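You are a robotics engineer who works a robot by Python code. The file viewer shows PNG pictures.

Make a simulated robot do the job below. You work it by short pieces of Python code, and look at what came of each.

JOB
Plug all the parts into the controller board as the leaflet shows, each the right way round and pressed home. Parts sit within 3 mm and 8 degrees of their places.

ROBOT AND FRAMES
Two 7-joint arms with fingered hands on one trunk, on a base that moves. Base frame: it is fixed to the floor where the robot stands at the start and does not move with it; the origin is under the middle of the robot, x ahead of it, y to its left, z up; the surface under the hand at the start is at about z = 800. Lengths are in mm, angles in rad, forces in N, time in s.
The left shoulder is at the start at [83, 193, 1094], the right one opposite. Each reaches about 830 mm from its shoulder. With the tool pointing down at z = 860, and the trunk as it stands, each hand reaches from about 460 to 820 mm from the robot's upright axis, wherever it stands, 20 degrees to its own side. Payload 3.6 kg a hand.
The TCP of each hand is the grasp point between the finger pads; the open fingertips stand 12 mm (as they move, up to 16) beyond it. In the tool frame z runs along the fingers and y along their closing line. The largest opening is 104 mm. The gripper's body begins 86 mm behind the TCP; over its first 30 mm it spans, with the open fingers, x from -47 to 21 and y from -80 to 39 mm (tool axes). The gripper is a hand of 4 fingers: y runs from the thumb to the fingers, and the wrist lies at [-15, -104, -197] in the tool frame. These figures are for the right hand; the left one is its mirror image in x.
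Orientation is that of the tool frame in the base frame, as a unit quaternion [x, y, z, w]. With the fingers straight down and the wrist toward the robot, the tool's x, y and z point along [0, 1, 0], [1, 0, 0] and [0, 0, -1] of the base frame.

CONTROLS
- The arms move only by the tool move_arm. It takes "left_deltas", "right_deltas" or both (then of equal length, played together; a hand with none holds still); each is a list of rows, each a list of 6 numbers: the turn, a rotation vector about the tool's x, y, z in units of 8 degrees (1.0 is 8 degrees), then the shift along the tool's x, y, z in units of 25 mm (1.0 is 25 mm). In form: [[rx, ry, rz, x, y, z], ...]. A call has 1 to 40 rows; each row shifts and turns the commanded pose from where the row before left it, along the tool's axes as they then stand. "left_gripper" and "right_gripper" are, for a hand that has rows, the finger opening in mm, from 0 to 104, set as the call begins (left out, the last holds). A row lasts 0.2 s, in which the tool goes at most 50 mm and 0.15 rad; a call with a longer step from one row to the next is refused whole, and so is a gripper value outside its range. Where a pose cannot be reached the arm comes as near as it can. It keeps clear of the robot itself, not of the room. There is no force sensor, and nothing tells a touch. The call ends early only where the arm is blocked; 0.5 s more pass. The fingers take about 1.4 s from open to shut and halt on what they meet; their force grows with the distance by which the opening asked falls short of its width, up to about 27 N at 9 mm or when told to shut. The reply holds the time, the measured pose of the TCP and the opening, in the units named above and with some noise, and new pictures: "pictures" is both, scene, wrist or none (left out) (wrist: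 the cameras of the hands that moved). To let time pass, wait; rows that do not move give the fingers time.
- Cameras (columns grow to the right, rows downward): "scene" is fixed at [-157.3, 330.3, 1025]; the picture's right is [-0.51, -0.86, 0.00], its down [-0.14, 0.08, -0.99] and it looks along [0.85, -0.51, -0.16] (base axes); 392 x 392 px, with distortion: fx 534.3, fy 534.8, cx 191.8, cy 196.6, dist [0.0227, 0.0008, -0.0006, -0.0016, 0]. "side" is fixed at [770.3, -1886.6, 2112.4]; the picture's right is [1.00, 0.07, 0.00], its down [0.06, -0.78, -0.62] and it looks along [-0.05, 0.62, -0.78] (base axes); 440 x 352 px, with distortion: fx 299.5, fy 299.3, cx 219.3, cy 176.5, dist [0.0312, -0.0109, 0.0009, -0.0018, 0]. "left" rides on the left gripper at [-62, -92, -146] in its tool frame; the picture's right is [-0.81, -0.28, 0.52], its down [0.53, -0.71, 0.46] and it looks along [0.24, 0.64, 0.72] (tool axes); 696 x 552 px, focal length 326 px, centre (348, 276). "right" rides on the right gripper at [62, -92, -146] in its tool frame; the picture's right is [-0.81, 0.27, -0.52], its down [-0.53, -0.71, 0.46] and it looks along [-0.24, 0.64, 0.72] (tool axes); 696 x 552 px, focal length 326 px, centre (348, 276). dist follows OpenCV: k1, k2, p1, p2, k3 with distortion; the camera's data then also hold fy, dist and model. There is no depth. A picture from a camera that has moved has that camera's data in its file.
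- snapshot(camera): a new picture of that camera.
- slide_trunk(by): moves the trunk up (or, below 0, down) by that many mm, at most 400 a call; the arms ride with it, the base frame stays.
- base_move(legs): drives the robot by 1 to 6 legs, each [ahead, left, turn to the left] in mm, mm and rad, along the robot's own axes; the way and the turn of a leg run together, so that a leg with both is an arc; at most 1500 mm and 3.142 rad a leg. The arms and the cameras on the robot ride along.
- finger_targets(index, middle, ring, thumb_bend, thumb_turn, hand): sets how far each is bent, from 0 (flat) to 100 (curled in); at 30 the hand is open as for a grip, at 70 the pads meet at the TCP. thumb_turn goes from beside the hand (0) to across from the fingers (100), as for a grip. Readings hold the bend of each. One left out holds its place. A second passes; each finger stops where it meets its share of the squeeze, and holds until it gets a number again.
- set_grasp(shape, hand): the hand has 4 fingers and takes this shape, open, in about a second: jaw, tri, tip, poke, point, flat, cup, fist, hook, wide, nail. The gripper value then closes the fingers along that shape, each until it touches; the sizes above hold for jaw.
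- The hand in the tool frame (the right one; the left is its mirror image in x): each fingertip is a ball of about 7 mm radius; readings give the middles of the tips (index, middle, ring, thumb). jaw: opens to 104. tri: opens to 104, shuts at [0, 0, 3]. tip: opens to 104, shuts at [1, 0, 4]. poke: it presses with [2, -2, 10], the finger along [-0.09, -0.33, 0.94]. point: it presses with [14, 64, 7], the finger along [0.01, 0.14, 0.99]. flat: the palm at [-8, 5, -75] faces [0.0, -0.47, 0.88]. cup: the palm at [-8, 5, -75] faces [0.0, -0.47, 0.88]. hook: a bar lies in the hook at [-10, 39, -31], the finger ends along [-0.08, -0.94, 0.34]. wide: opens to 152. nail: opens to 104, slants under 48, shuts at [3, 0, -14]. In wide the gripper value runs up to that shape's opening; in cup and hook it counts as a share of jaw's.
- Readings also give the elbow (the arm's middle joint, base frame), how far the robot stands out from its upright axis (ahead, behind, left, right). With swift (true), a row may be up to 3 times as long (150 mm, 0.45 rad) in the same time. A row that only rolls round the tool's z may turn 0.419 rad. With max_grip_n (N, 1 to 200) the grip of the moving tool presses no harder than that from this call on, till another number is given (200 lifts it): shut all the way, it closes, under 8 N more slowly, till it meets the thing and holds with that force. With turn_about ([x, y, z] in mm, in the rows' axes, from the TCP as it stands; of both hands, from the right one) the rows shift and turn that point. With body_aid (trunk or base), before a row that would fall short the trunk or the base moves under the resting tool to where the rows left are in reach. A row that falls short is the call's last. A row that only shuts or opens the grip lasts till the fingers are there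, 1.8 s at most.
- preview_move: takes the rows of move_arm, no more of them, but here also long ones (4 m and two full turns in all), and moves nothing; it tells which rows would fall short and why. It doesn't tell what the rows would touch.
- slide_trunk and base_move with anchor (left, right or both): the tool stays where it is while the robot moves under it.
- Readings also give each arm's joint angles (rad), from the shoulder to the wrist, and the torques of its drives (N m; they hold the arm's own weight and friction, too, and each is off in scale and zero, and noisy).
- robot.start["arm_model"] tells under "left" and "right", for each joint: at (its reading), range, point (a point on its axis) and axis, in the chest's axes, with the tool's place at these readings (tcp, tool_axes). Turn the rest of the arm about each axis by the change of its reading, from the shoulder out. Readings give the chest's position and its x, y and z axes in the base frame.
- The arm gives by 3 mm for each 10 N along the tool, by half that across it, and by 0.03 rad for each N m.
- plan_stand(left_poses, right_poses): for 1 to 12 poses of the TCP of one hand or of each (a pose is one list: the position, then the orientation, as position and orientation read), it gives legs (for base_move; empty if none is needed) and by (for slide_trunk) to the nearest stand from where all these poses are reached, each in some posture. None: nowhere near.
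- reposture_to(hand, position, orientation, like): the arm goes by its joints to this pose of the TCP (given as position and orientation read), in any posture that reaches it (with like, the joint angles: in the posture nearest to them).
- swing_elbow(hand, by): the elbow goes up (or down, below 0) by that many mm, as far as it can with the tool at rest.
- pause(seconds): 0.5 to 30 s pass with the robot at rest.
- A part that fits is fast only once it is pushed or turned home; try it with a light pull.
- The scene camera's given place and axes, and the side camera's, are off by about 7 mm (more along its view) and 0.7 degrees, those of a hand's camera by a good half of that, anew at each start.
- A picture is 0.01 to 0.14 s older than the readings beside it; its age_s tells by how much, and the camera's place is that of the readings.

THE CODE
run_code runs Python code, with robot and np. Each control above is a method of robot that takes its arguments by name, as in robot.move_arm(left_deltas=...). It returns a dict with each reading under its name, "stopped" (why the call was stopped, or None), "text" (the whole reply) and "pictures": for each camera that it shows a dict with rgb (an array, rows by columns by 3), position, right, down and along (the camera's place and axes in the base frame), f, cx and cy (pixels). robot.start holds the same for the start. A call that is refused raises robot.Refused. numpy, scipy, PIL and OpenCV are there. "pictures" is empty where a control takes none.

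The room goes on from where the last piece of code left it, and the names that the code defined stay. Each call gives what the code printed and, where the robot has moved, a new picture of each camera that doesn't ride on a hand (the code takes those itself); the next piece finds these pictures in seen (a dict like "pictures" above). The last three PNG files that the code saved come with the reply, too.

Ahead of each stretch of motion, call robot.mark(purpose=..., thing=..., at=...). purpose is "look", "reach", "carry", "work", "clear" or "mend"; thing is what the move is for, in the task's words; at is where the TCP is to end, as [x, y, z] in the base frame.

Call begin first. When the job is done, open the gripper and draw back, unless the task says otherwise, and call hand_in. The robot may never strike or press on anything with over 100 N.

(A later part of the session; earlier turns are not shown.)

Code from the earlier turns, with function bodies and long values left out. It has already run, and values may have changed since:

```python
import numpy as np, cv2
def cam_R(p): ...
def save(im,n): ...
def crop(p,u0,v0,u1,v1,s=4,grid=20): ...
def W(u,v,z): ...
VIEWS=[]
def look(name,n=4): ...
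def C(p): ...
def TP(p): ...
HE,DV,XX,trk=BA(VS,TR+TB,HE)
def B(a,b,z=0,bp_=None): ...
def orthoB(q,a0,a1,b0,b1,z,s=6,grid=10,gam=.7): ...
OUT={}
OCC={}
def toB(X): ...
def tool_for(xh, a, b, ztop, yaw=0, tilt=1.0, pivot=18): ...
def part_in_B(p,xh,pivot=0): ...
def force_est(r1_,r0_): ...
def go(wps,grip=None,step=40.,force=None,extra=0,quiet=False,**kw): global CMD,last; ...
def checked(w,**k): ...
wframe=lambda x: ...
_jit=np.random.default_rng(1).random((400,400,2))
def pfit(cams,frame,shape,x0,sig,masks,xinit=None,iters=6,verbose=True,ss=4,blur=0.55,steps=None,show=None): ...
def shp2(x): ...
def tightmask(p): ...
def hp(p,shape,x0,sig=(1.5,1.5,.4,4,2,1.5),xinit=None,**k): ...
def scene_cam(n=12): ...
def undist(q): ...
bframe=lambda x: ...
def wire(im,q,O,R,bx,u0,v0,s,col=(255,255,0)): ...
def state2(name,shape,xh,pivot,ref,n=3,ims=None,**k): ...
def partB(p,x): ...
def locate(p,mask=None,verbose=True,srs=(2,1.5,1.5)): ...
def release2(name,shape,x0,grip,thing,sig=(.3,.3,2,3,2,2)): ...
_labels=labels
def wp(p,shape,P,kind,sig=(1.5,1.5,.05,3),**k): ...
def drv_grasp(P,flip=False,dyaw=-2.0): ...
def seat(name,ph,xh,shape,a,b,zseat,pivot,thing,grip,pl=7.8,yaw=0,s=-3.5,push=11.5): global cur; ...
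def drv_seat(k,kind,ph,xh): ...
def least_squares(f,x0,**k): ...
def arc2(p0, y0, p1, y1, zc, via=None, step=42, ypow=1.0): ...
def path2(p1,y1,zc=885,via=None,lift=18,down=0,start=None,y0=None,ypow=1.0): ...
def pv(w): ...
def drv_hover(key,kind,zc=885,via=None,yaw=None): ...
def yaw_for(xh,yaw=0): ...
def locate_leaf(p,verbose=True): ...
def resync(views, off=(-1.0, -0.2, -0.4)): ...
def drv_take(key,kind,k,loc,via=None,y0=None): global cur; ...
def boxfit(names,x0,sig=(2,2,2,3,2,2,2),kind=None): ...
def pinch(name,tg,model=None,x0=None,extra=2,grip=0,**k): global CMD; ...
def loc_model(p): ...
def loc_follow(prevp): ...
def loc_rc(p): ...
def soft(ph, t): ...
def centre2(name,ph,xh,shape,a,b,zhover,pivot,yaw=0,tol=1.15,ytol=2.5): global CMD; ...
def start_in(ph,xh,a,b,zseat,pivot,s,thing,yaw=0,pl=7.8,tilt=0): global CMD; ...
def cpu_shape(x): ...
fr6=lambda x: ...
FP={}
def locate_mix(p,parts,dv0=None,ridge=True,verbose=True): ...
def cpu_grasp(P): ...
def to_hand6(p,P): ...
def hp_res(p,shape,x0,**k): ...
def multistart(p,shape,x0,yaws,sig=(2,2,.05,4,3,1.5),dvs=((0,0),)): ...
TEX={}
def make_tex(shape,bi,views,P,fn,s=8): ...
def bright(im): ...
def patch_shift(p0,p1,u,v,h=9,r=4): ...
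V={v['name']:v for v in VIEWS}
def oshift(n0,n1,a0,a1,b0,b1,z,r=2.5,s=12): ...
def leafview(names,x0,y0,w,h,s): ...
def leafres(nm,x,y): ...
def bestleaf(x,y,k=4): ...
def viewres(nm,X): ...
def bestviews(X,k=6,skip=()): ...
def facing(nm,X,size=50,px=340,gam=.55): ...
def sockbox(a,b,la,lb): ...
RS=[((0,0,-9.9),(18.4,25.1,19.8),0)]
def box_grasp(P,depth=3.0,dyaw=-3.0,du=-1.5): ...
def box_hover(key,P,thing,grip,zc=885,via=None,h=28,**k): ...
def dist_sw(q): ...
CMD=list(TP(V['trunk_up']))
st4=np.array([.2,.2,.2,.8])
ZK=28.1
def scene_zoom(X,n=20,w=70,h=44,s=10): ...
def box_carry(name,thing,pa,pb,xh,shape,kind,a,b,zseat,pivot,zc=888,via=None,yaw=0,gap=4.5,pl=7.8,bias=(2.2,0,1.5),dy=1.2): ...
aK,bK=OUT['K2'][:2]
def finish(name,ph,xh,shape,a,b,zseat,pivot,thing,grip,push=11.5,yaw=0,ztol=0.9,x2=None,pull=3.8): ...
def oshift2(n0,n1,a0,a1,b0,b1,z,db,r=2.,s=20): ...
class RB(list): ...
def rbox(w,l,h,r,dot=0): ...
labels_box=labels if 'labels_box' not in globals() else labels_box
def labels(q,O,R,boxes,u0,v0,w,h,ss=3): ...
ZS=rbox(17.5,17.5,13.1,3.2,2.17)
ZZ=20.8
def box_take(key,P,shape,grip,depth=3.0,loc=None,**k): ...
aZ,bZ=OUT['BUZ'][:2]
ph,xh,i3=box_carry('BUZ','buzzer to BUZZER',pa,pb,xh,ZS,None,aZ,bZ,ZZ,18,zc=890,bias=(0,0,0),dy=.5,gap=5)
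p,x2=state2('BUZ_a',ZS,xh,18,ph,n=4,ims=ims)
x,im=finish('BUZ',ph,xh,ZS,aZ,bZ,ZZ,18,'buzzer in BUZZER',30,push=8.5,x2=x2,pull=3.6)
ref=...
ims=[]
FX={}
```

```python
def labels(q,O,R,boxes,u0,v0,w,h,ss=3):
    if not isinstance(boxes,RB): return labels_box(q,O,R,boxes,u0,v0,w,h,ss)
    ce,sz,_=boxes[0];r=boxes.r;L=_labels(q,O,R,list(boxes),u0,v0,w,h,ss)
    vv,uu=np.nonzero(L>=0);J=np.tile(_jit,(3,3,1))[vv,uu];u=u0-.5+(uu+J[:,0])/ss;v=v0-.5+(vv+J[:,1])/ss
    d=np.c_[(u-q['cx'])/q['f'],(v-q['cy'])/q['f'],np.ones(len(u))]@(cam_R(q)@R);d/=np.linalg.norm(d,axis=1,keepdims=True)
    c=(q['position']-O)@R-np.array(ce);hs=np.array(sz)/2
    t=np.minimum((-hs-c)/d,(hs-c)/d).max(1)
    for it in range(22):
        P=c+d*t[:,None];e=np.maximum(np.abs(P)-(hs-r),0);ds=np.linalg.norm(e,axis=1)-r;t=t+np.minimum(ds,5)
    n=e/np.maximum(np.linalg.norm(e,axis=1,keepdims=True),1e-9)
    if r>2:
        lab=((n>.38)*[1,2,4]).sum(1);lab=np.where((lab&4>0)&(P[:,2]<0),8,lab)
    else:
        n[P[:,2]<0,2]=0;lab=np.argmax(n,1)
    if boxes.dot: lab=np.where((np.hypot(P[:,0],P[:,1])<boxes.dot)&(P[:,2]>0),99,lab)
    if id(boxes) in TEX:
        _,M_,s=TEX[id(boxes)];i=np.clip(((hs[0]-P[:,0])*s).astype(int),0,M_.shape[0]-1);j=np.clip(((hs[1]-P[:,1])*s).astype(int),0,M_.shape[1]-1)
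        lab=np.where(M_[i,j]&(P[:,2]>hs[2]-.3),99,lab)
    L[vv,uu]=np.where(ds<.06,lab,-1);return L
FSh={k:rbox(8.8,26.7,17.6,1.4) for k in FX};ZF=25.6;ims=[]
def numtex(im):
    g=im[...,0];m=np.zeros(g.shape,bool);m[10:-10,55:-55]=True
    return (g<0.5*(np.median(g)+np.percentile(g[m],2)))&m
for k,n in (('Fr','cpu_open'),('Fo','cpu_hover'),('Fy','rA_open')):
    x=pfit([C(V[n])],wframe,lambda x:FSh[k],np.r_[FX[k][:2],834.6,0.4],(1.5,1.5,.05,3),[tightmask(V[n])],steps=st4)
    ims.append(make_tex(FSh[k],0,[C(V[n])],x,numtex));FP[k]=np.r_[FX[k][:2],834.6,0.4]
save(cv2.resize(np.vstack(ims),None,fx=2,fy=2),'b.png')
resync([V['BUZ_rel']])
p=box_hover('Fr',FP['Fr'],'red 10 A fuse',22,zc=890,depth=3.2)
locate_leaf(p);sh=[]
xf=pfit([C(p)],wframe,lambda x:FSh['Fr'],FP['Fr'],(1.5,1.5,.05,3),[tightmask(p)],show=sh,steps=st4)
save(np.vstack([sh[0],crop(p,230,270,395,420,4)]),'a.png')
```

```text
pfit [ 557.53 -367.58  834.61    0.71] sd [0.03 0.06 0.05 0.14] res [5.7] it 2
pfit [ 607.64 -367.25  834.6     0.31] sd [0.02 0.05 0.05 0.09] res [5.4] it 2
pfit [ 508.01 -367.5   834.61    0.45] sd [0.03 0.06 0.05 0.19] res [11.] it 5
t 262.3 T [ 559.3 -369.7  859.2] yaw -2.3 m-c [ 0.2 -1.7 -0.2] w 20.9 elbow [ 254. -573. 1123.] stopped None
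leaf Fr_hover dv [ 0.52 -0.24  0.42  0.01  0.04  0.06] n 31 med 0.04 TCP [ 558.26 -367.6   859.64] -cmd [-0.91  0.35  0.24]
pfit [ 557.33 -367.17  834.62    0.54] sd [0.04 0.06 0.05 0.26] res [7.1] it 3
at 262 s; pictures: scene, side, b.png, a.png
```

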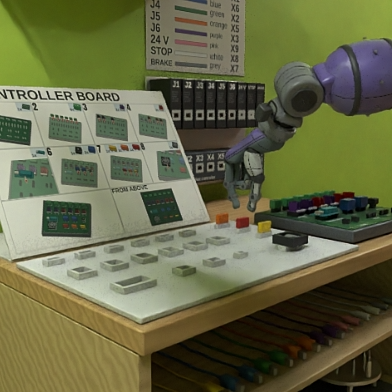

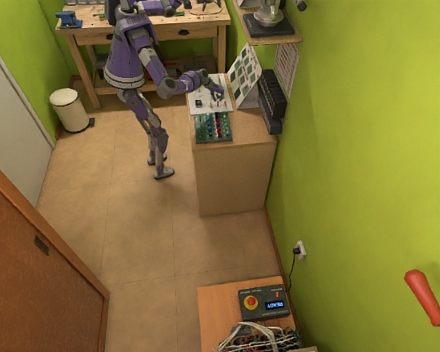

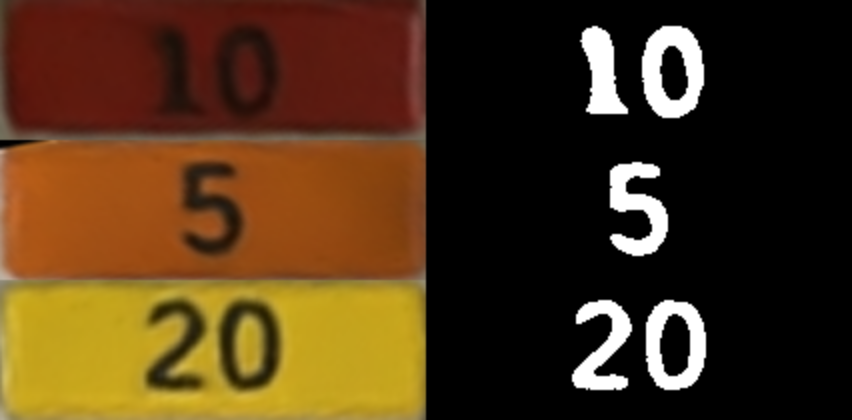

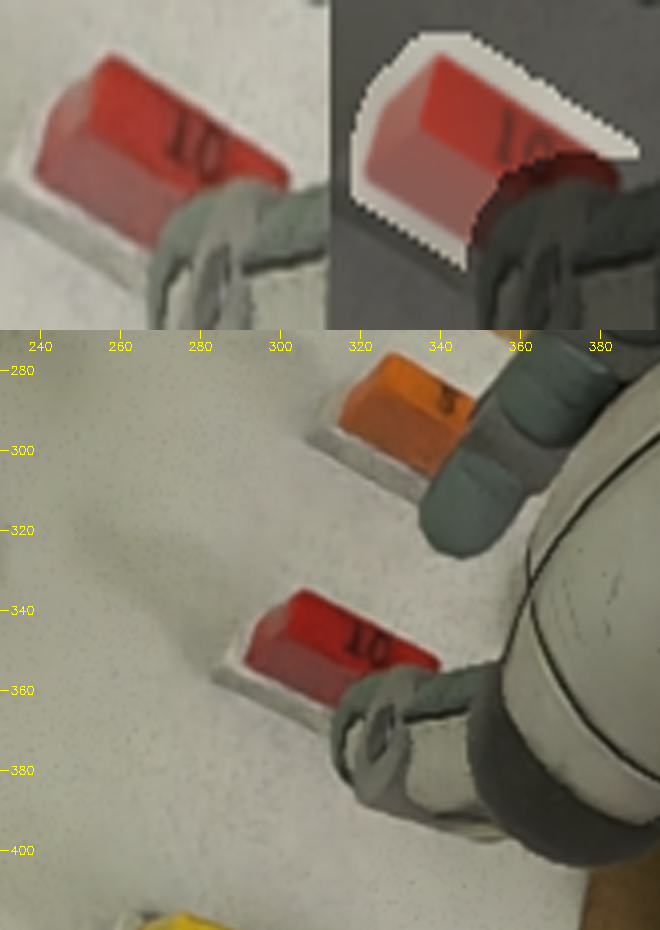

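```python
pa,pb,x0,xh,i2=box_take('Fr',xf,FSh['Fr'],0,depth=3.2,du=-1.2)
save(i2,'a.png')
```

```text
t 265.1 T [ 560.1 -368.5  830.7] yaw -2.5 m-c [ 1.6 -0.8 -0.7] w 3.8 elbow [ 247. -565. 1104.] stopped None
leaf Fr_open dv [-0.1  -0.22  0.12  0.01  0.02  0.02] n 23 med 0.06 TCP [ 558.93 -368.33  830.71] -cmd [ 0.43 -0.61 -0.71]
pfit [ 557.37 -367.44  834.63    0.44] sd [0.07 0.05 0.05 0.45] res [7.7] it 2
expected [-1.6   0.83  3.92  2.91  0.    0.  ]
7.5 [-1.43  0.25  3.92  4.23  1.32  2.93]
7.5 [-1.45  0.26  3.92  4.05  1.25  3.07]
7.5 [-1.44  0.25  3.92  4.21  1.34  3.02]
3.8 [[0.8, 7.7, 4.4], [-8.6, -2.4, -54.6], [-25.0, -6.9, -63.4], [0.5, -8.9, 2.2]]
at 265 s; pictures: scene, side, a.png
```

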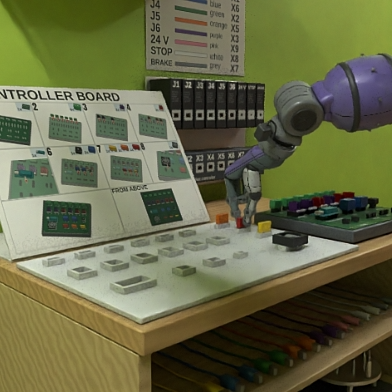

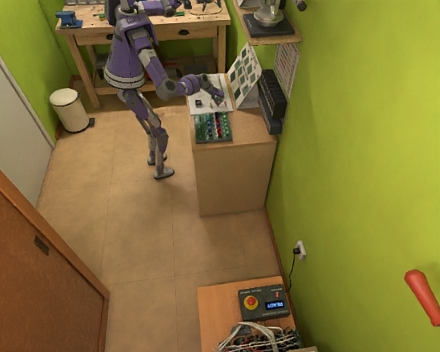

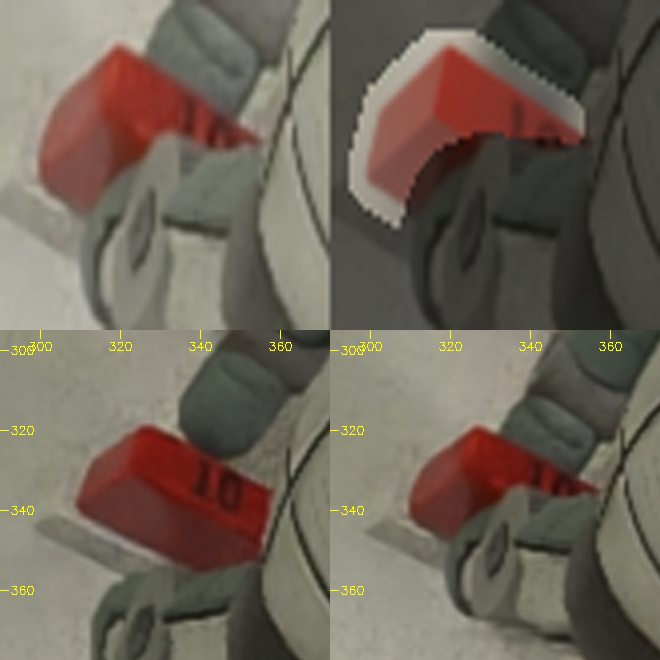

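```python
SGF=(2,2,.03,5,3,3)
def fuse_carry(name,thing,pa,pb,xh,shape,zc=888):
    a,b=OUT[name][:2];resync([pa,pb])
    tg=tool_for(xh,a,b,ZF+7.8+5.5,0,0,23)
    robot.mark(purpose='carry',thing=thing,at=tg[0].tolist())
    w=path2(tg[0],yaw_for(xh)+.5,zc,None,lift=18,down=10)
    Pw=np.array([toB(a_[0]) for a_ in w]);print(Pw.round().tolist())
    checked(w)
    ph=look(name+'_hover',8);V[ph['name']]=ph;locate(ph)
    xh,i3=multistart(ph,shape,np.r_[xh[:4],0,xh[5]],(xh[3]-6,xh[3],xh[3]+6),sig=SGF);print(part_in_B(ph,xh,23))
    return ph,xh,i3
ph,xh,i3=fuse_carry('F1','red fuse to 10 A socket',pa,pb,xh,FSh['Fr'])
aF,bF=OUT['F1'][:2]
save(np.vstack([i3,(255*(crop(ph,230,270,395,420,4)/255.)**.7).astype(np.uint8)]),'a.png');save(scene_zoom(B(aF,bF,20),w=50,h=40,s=16),'b.png')
```

```text
[[-24.0, 121.0, 22.0], [-24.0, 120.0, 34.0], [-35.0, 103.0, 50.0], [-55.0, 70.0, 58.0], [-75.0, 36.0, 61.0], [-96.0, 3.0, 62.0], [-116.0, -30.0, 62.0], [-136.0, -64.0, 59.0], [-150.0, -86.0, 54.0], [-153.0, -92.0, 45.0], [-153.0, -92.0, 35.0]]
t 267.8 T [ 424.  -578.6  861.1] yaw -5.1 m-c [-0.2 -0.1  0.4] w 3.5 elbow [ 243. -631. 1335.] stopped None
loc F1_hover dv [-0.48  0.38 -0.98 -0.17 -0.1   0.1 ] n 305 / 325 med 0.08 TCP_B [-154.45  -92.1    35.43] rot [-0.34 -0.02  3.76]
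6.5 [-1.19 -0.24  3.92  5.23  0.65  2.24]
6.7 [-1.16 -0.22  3.92  5.47  0.78  2.62]
6.7 [-1.21 -0.23  3.92  5.34  0.82  1.85]
(array([-156.42634519,  -91.94750651,   16.35892737]), array([0.78692713, 1.84308075, 1.47089356]))
at 268 s; pictures: scene, side, a.png, b.png
```

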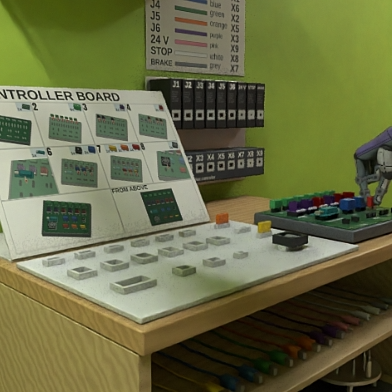

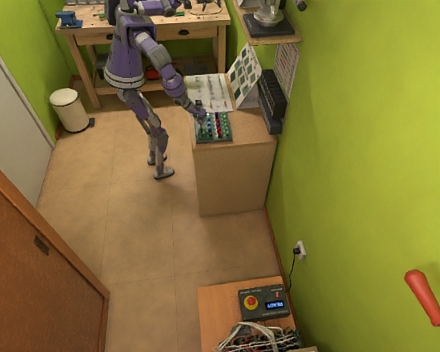

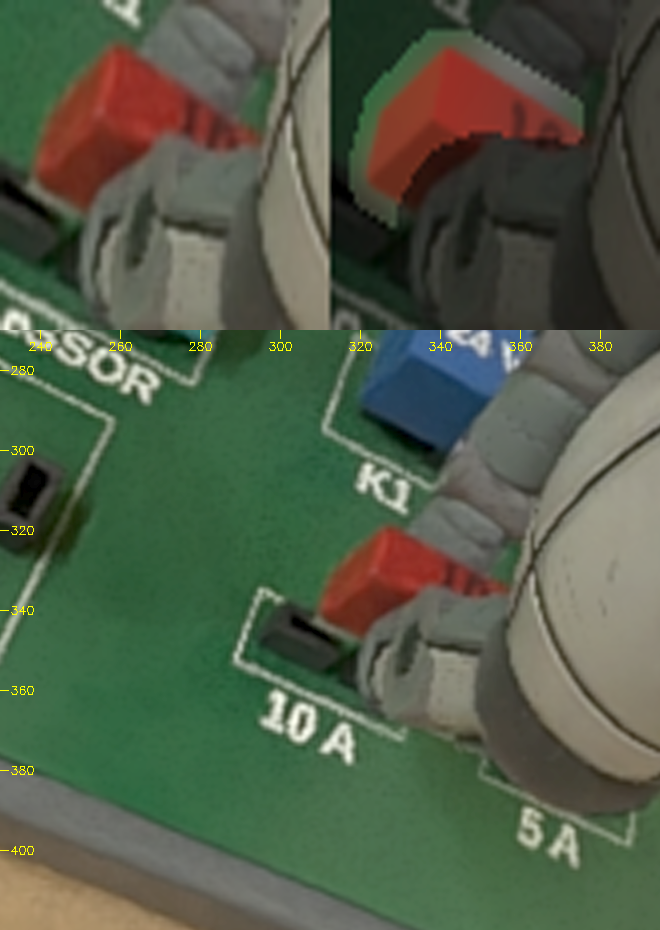

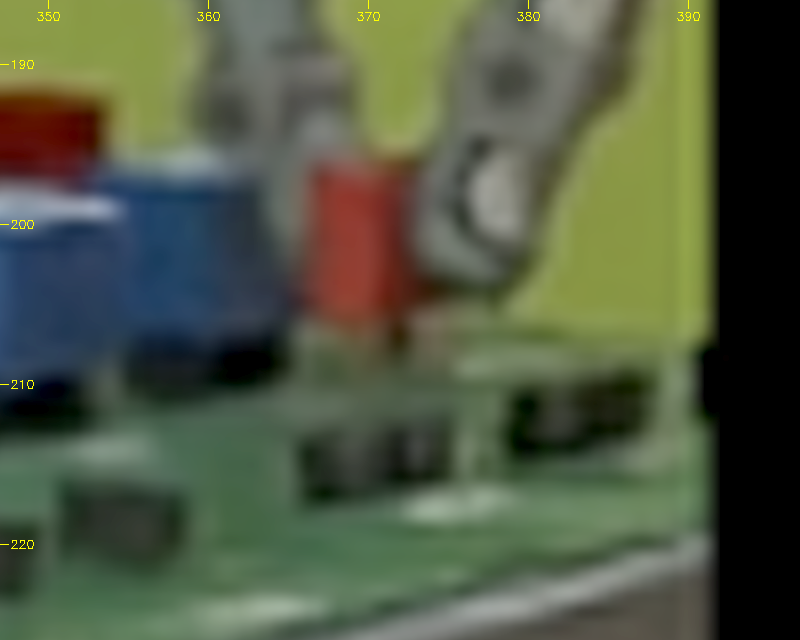

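```python
def fuse_centre(name,ph,xh,shape,tol=0.95):
    global CMD
    a,b=OUT[name][:2]
    for it in range(2):
        X,rv=part_in_B(ph,xh,23)
        if abs(X[0]-a)<tol and abs(X[1]-b)<tol+.2 and abs(rv[2])<2.5:break
        CMD=list(TP(ph));t=soft(ph,tool_for(xh,a,b,ZF+7.8+2.2,0,.7,23));go([(t[0],t[1],3)],quiet=True)
        ph=look(name+'_c%d'%it,6);V[ph['name']]=ph;locate(ph,verbose=False);xh,_=hp(ph,shape,xh,sig=(2,2,.03,5,2,1.5),iters=8,verbose=False);print('centred',xh.round(1),[v.round(2) for v in part_in_B(ph,xh,23)])
    return ph,xh
ph,xh=fuse_centre('F1',ph,xh,FSh['Fr'])
start_in(ph,xh,aF,bF,ZF,23,-1.5,'red fuse in 10 A socket',0,7.8,tilt=.7)
ims=[];p,x2=state2('F1_a',FSh['Fr'],xh,23,ph,n=4,ims=ims);V[p['name']]=p
print(part_in_B(p,x2,0));save(ims[0],'a.png');save(scene_zoom(B(aF,bF,20),w=50,h=40,s=16),'b.png')
```

```text
centred [-1.1 -0.2  3.9  5.8  0.8  3.2] [array([-155.27,  -91.41,   12.79]), array([0.31, 2.04, 0.6 ])]
F1_a TCP [-153.41  -89.96   24.52] cmd [-153.5   -91.     20.22] tip [-154.18  -90.89    5.43] rot [-1.5  0.4  2.5] inhand [-0.4 -0.4  3.9  8.2 -1.   3. ] F [-1.1  0.7 11.5]
(array([-154.0331766 ,  -90.30532003,   28.42088687]), array([-1.45749401,  0.3941503 ,  2.45460366]))
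at 270 s; pictures: scene, side, a.png, b.png
```

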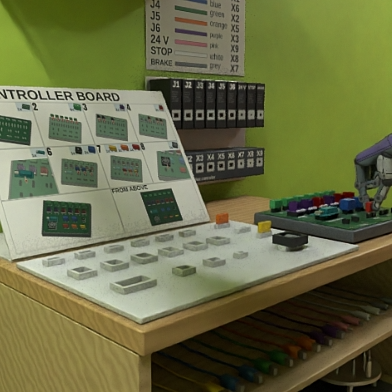

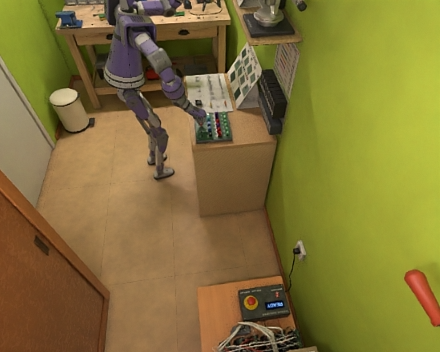

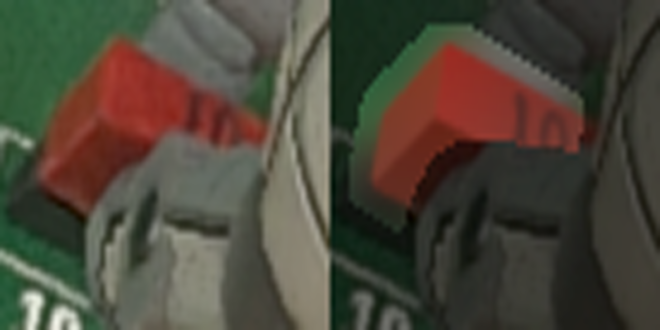

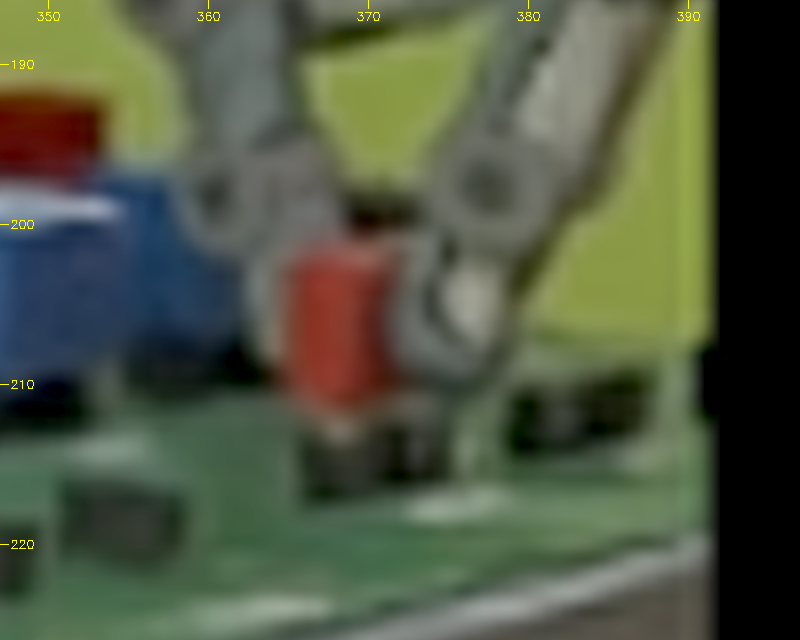

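```python
x,im=finish('F1',ph,xh,FSh['Fr'],aF,bF,ZF,23,'red fuse in 10 A socket',22,push=10.5,x2=x2,pull=4.0)
OCC['Fu1']=[aF,bF,8.8,26.7,7,25.7]
save(im,'a.png');save(scene_zoom(B(aF,bF,20),w=50,h=40,s=16),'b.png')
def review(name,shape,a,b,z):
    for n in ['_a','_home','_pull','_rel']:
        n=name+n;print(n,'TCPz %.1f'%toB(TP(V[n])[0])[2],end=' ')
        pfit([C(V[n])],bframe,lambda x:shape,[a,b,z,0,0,0],(.3,.3,2,3,2,2),[tightmask(V[n])])
review('F1',FSh['Fr'],aF,bF,ZF)
```

```text
F1_home TCP [-153.28  -90.53   20.05] cmd [-153.5   -91.     11.14] tip [-153.65  -91.5     0.99] rot [-0.2  0.7  2.3] inhand [ 0.2 -0.9  3.9  7.9  0.3  3.6] F [-4.6  0.5 24.5]
F1_pull TCP [-153.83  -90.29   21.86] cmd [-153.39  -90.76   24.05] tip [-155.16  -90.71    2.75] rot [0.2 0.8 1.6] inhand [-0.8 -0.6  3.9  7.3  0.5  3.3] F [ 1.2 -2.  -2. ]
moved in pull da 0.06 db -0.06 cc 0.91
pfit [-155.75  -90.6    26.19    0.2     0.41   -0.83] sd [0.15 0.12 0.23 0.55 0.57 0.55] res [5.6] it 5
F1_a TCPz 24.5 pfit [-155.24  -90.59   27.87   -2.34   -0.53   -1.35] sd [0.22 0.18 0.38 1.15 0.81 0.84] res [7.3] it 5
F1_home TCPz 20.1 pfit [-155.38  -90.32   26.93    1.8     0.1     0.79] sd [0.19 0.13 0.27 0.69 0.62 0.73] res [6.5] it 5
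F1_pull TCPz 21.9 pfit [-155.26  -90.58   26.16    1.14   -0.06    0.02] sd [0.19 0.13 0.27 0.7  0.67 0.76] res [6.2] it 5
F1_rel TCPz 23.0 pfit [-155.75  -90.6    26.19    0.2     0.41   -0.83] sd [0.15 0.12 0.23 0.55 0.57 0.55] res [5.6] it 5
at 273 s; pictures: scene, side, a.png, b.png
```

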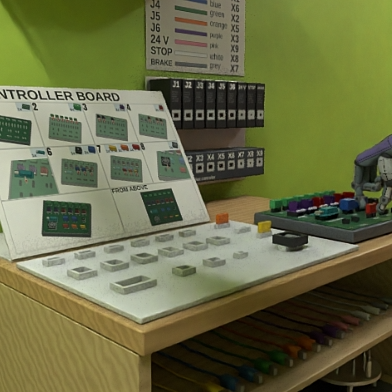

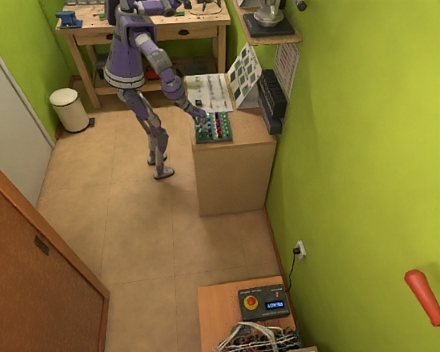

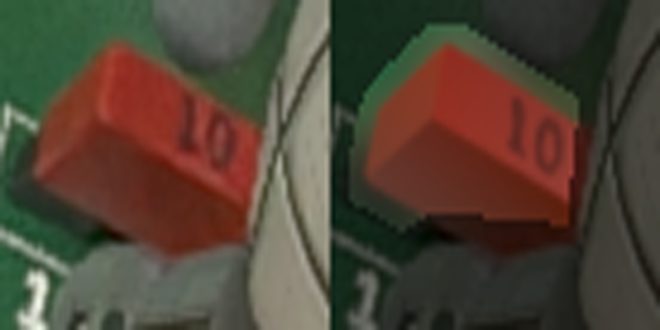

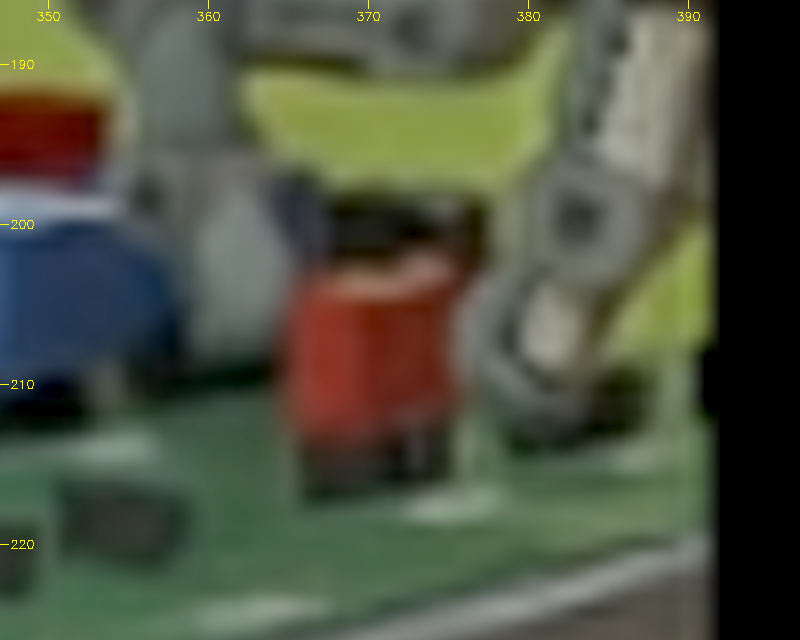

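```python
resync([V['F1_rel']])
tg=box_grasp(FP['Fo']);print(np.array([toB(a_[0]) for a_ in path2(tg[0]+[0,0,28],-3,888)]).round().tolist())
p=box_hover('Fo',FP['Fo'],'orange 5 A fuse',22,zc=888,depth=3.2,du=-1.2)
def loc_any(p):
    try: locate_leaf(p)
    except Exception as e:
        print('leaflet not usable:',e);loc_model(p)
loc_any(p);sh=[]
xf=pfit([C(p)],wframe,lambda x:FSh['Fo'],FP['Fo'],(1.5,1.5,.05,3),[tightmask(p)],show=sh,steps=st4)
save(np.vstack([sh[0],crop(p,230,270,395,420,4)]),'a.png')
assert np.abs(xf-FP['Fo'])[:2].max()<1.5
pa,pb,x0,xh,i2=box_take('Fo',xf,FSh['Fo'],0,depth=3.2,du=-1.2,loc=loc_any)
save(np.vstack([sh[0],i2]),'a.png')
```

```text
[[-154.0, -90.0, 40.0], [-151.0, -87.0, 50.0], [-135.0, -67.0, 57.0], [-111.0, -39.0, 61.0], [-86.0, -10.0, 62.0], [-62.0, 18.0, 62.0], [-38.0, 47.0, 61.0], [-14.0, 75.0, 59.0], [10.0, 104.0, 54.0], [25.0, 122.0, 44.0], [27.0, 124.0, 34.0]]
t 275.9 T [ 610.9 -369.   862.4] yaw -2.8 m-c [ 2.3 -1.4  3. ] w 24.0 elbow [ 275. -546. 1107.] stopped None
leaf Fo_hover dv [0.17 0.73 0.25 0.01 0.03 0.04] n 35 med 0.05 TCP [ 610.09 -368.    861.74] -cmd [ 1.42 -0.44  2.34]
pfit [ 607.28 -367.03  834.61    0.3 ] sd [0.06 0.07 0.05 0.45] res [6.4] it 3
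t 278.7 T [ 609.7 -367.8  832. ] yaw -2.8 m-c [ 1.2 -0.2  0.6] w 5.4 elbow [ 268. -538. 1092.] stopped None
leaf Fo_open dv [-0.68  1.4   0.99  0.12  0.05 -0.  ] n 23 med 0.08 TCP [ 608.63 -366.87  832.01] -cmd [0.18 0.72 0.61]
pfit [ 607.25 -366.91  834.61    0.25] sd [0.06 0.05 0.05 0.37] res [6.9] it 2
expected [-1.37 -0.09  2.6   3.03  0.    0.  ]
7.4 [-2.36 -0.63  2.6   4.58  1.72 -0.18]
7.5 [-2.36 -0.63  2.6   4.6   1.71 -0.28]
7.5 [-2.34 -0.63  2.6   4.61  1.77 -0.12]
5.4 [[0.6, 6.7, 4.1], [-7.9, -3.7, -53.6], [-25.2, -7.4, -61.2], [0.5, -9.6, 1.2]]
at 279 s; pictures: scene, side, a.png
```

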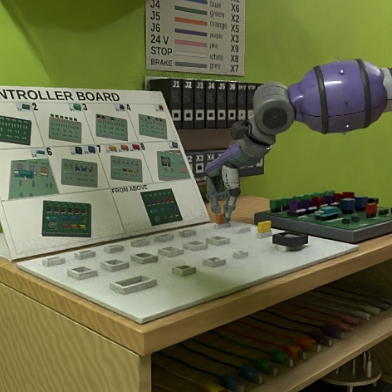

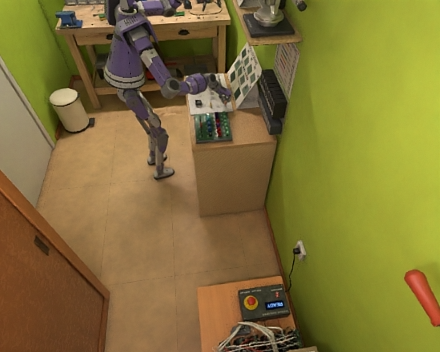

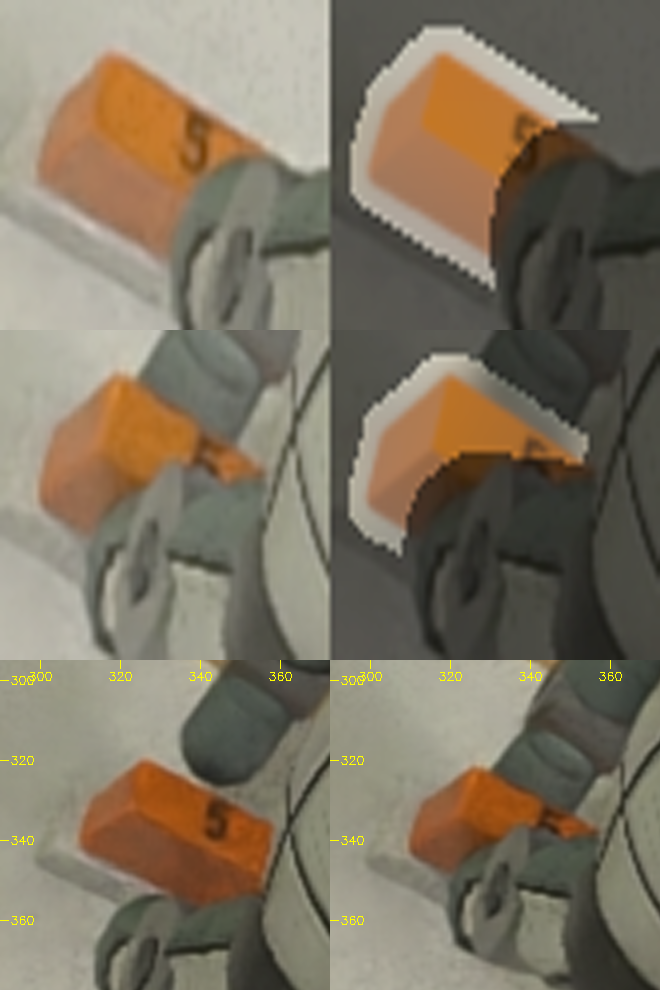

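```python
ph,xh,i3=fuse_carry('F2','orange fuse to 5 A socket',pa,pb,xh,FSh['Fo'],zc=892)
a2,b2=OUT['F2'][:2]
save(np.vstack([i3,(255*(crop(ph,230,270,395,420,4)/255.)**.7).astype(np.uint8)]),'a.png');save(scene_zoom(B(a2,b2+25,20),w=50,h=40,s=16),'b.png')
vs=['F1_rel','F2_hover']
pfit([C(V[n]) for n in vs],bframe,lambda x:FSh['Fr'],[aF,bF,ZF,0,0,0],(1,1,2,3,2,2),[tightmask(V[n]) for n in vs])
pfit([C(V[n]) for n in vs],bframe,lambda x:rbox(8.8,26.7,x[6],1.4),[aF,bF,ZF,0,0,0,17.6],(1,1,2,3,2,2,1),[tightmask(V[n]) for n in vs])
```

```text
[[26.0, 123.0, 23.0], [26.0, 122.0, 35.0], [14.0, 106.0, 51.0], [-7.0, 75.0, 60.0], [-28.0, 44.0, 64.0], [-50.0, 13.0, 66.0], [-71.0, -18.0, 66.0], [-93.0, -50.0, 66.0], [-114.0, -81.0, 65.0], [-136.0, -112.0, 62.0], [-150.0, -133.0, 55.0], [-153.0, -137.0, 46.0], [-153.0, -137.0, 36.0]]
t 281.8 T [ 423.4 -622.9  861.9] yaw -5.5 m-c [ 0.5  0.9 -0.1] w 5.5 elbow [ 233. -636. 1336.] stopped None
loc F2_hover dv [-0.9  -0.86 -1.21 -0.11 -0.03  0.12] n 382 / 408 med 0.08 TCP_B [-153.74 -136.02   36.11] rot [-0.03  0.06  4.14]
8.6 [-1.56 -1.41  2.6   9.93  0.4   2.48]
8.7 [-1.54 -1.41  2.6  10.05  0.4   2.41]
8.7 [-1.54 -1.4   2.6   9.98  0.37  2.48]
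(array([-156.3702006 , -137.06046554,   15.72883169]), array([0.75840169, 2.38215094, 5.79316748]))
pfit [-155.75  -90.57   26.29    0.3     0.54   -0.85] sd [0.08 0.05 0.13 0.29 0.35 0.29] res [5.6 6.1] it 5
pfit [-156.04  -90.31   26.55   -0.86   -1.09   -2.73   18.49] sd [0.13 0.09 0.21 0.34 0.47 0.53 0.3 ] res [5.7 6.4] it 5
at 282 s; pictures: scene, side, a.png, b.png
```

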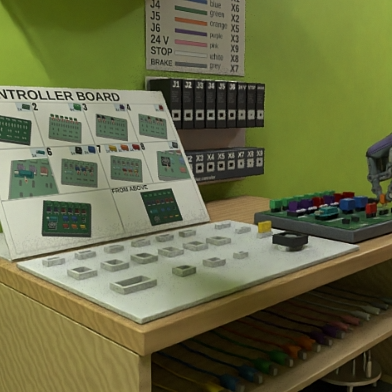

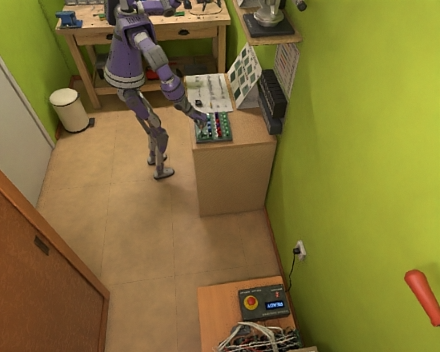

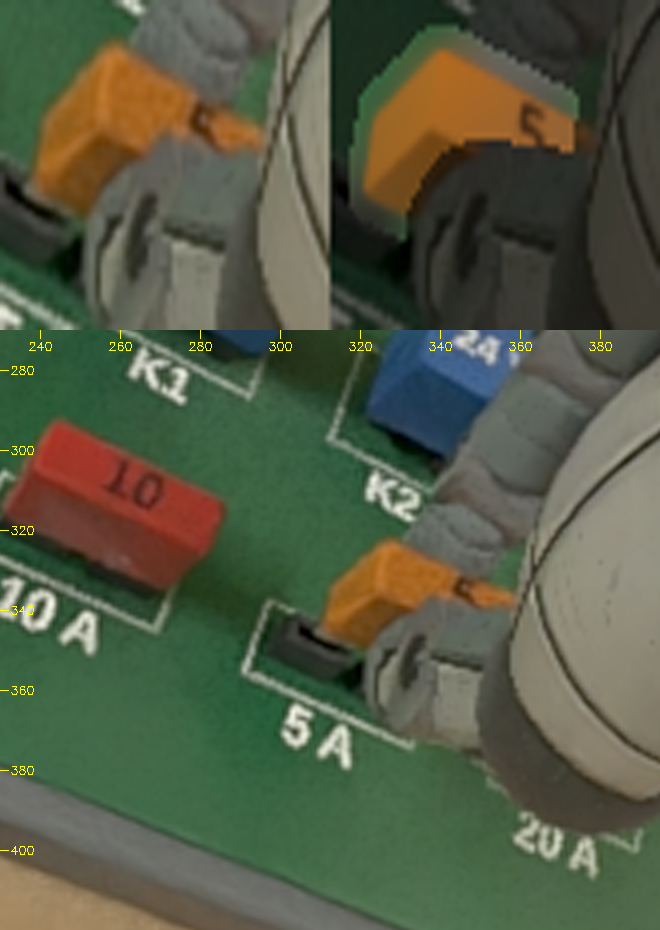

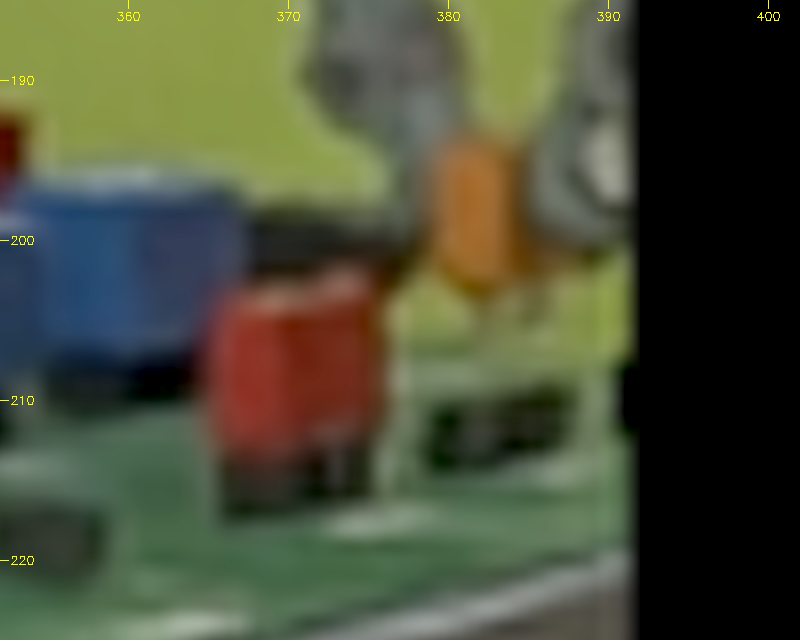

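```python
ZF=26.0
ph,xh=fuse_centre('F2',ph,xh,FSh['Fo'])
start_in(ph,xh,a2,b2,ZF,23,-2.0,'orange fuse in 5 A socket',0,7.8,tilt=.7)
ims=[];p,x2=state2('F2_a',FSh['Fo'],xh,23,ph,n=4,ims=ims);V[p['name']]=p
X,rv=part_in_B(p,x2,0);print(X,rv);save(ims[0],'a.png');save(scene_zoom(B(a2,b2+25,20),w=50,h=40,s=16),'b.png')
```

```text
centred [-1.6 -1.3  2.6  9.5  0.5  2.5] [array([-155.12, -136.71,   12.47]), array([ 0.33,  0.41, -0.02])]
F2_a TCP [-152.64 -136.58   25.91] cmd [-153.13 -135.82   21.44] tip [-154.17 -137.24    5.48] rot [1.5 0.6 3. ] inhand [-1.  -1.5  2.6 12.3  1.8  3.1] F [-0.6  1.1 11.2]
[-153.91698936 -137.82462932   28.47544924] [1.48348542 0.60268824 2.95998632]
at 284 s; pictures: scene, side, a.png, b.png
```

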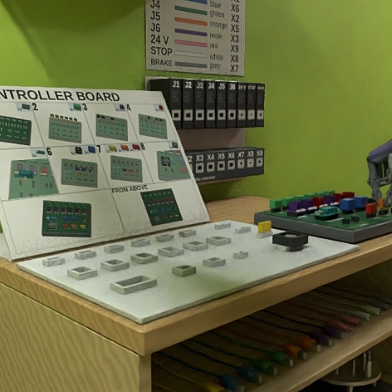

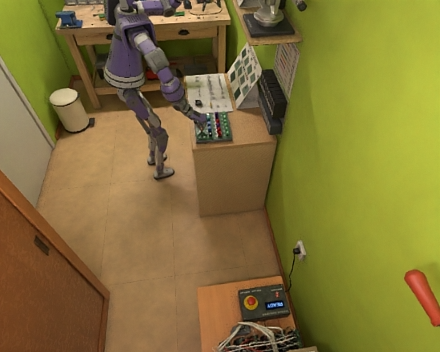

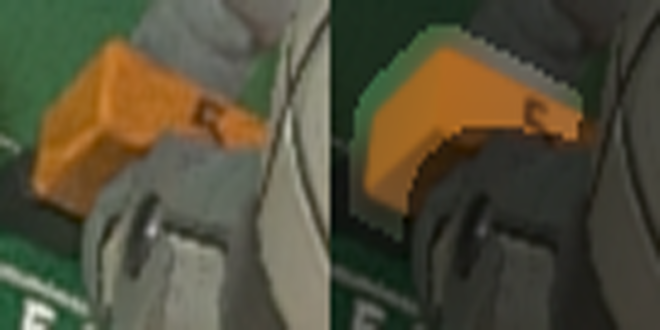

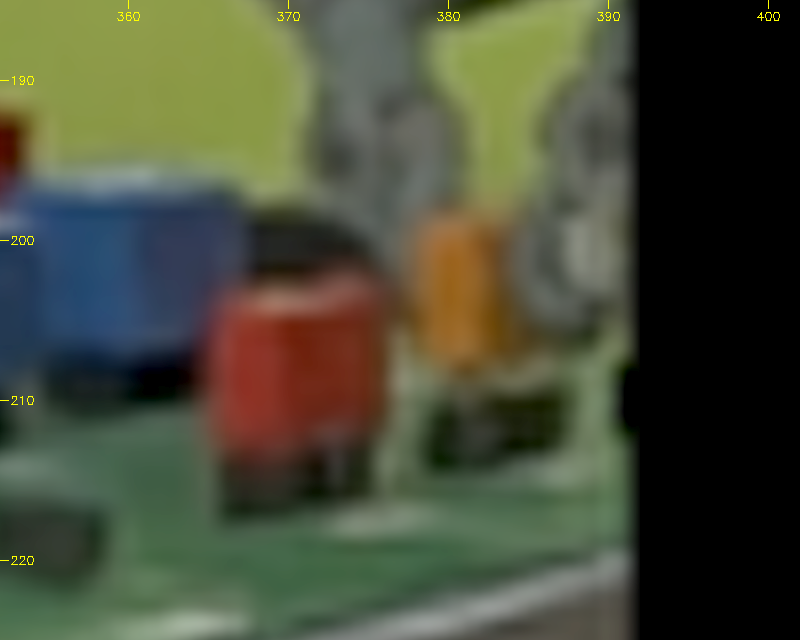

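```python
x,im=finish('F2',ph,xh,FSh['Fo'],a2,b2,ZF,23,'orange fuse in 5 A socket',22,push=11.5,x2=x2,pull=4.0)
OCC['Fu2']=[a2,b2,8.8,26.7,7,26.2]
save(im,'a.png');save(scene_zoom(B(a2,b2+25,20),w=50,h=40,s=16),'b.png')
review('F2',FSh['Fo'],a2,b2,ZF)
```

```text
F2_home TCP [-152.53 -136.24   20.83] cmd [-153.13 -135.82   11.88] tip [-153.95 -137.25    0.45] rot [2.6 1.3 2.6] inhand [-0.4 -2.1  2.6 12.3  2.6  4. ] F [-2.6  1.9 21.5]
F2_pull TCP [-152.65 -136.02   22.43] cmd [-152.83 -136.03   24.83] tip [-154.76 -136.63    2.  ] rot [2.  0.6 3.1] inhand [-1.5 -1.7  2.6 12.9  2.   2.7] F [ 0.1 -0.1 -2.6]
moved in pull da -0.19 db -0.00 cc 0.94
pfit [-155.78 -136.62   26.78    2.11    0.55   -1.57] sd [0.14 0.12 0.22 0.49 0.54 0.51] res [7.6] it 5
F2_a TCPz 25.9 pfit [-155.46 -137.1    28.85    0.21   -1.4    -2.85] sd [0.2  0.16 0.3  0.96 0.77 0.93] res [8.4] it 5
F2_home TCPz 20.8 pfit [-155.3  -136.76   26.45    1.44    1.03    0.4 ] sd [0.16 0.13 0.24 0.63 0.68 0.69] res [8.5] it 5
F2_pull TCPz 22.4 pfit [-155.51 -136.62   26.58    2.57    0.7    -0.4 ] sd [0.16 0.14 0.25 0.58 0.6  0.61] res [7.8] it 5
F2_rel TCPz 24.1 pfit [-155.78 -136.62   26.78    2.11    0.55   -1.57] sd [0.14 0.12 0.22 0.49 0.54 0.51] res [7.6] it 5
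at 287 s; pictures: scene, side, a.png, b.png
```

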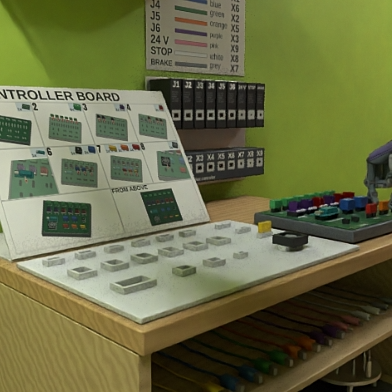

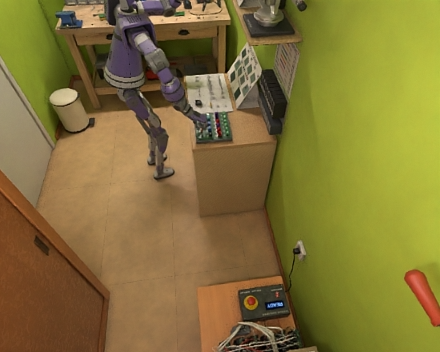

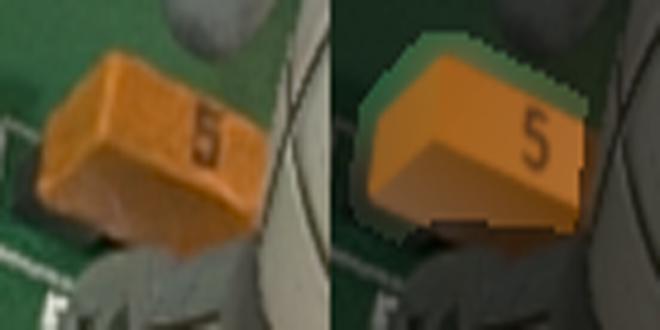

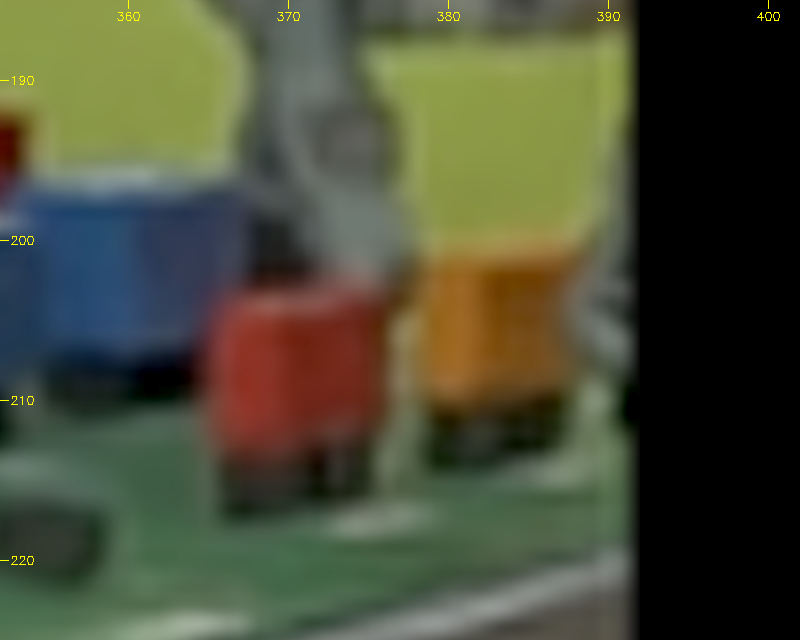

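```python
ims=[]
for n,b_ in [('F1_rel',bF),('F2_home',b2),('F2_rel',b2)]:
    im=orthoB(C(V[n]),-168,-136,b_-12,b_+22,8.0,s=13,grid=0).copy()
    for a_ in (aF-4.4,aF+4.4):cv2.line(im,(0,int((-136-a_)*13)),(30,int((-136-a_)*13)),(255,255,0),1)
    cv2.drawMarker(im,(int((22-13.35)*13),int((-136-aF+4.4)*13)),(0,255,255),cv2.MARKER_CROSS,14,1)
    cv2.drawMarker(im,(int((22-13.35)*13),int((-136-aF-4.4)*13)),(0,255,255),cv2.MARKER_CROSS,14,1)
    ims.append(im[:410,:440])
save(np.hstack(ims),'a.png')
print(toB(C(V['F1_rel'])['position'])-[aF,bF,0],toB(C(V['F2_rel'])['position'])-[a2,b2,0])
qs=undist(scene_cam(40));qq=dict(qs);qq['cx']=qs['cx']-1.0;qq['cy']=qs['cy']-.35
im=(255*(crop(qs,355,195,392,222,24,grid=5)/255.)**.7).astype(np.uint8);im2=im.copy()
for b_ in (bF,b2):
    O,R=bframe([aF,b_,26.2,0,0,0]);wire(im2,qq,O,R,[((0,0,-9.1),(8.8,26.7,18.2),0)],355,195,24)
save(np.vstack([im,im2]),'b.png')
```

```text
[-93.84313554  71.52968725 170.43232772] [-85.1321962   76.74599558 173.09744172]
at 287 s; pictures: a.png, b.png
```

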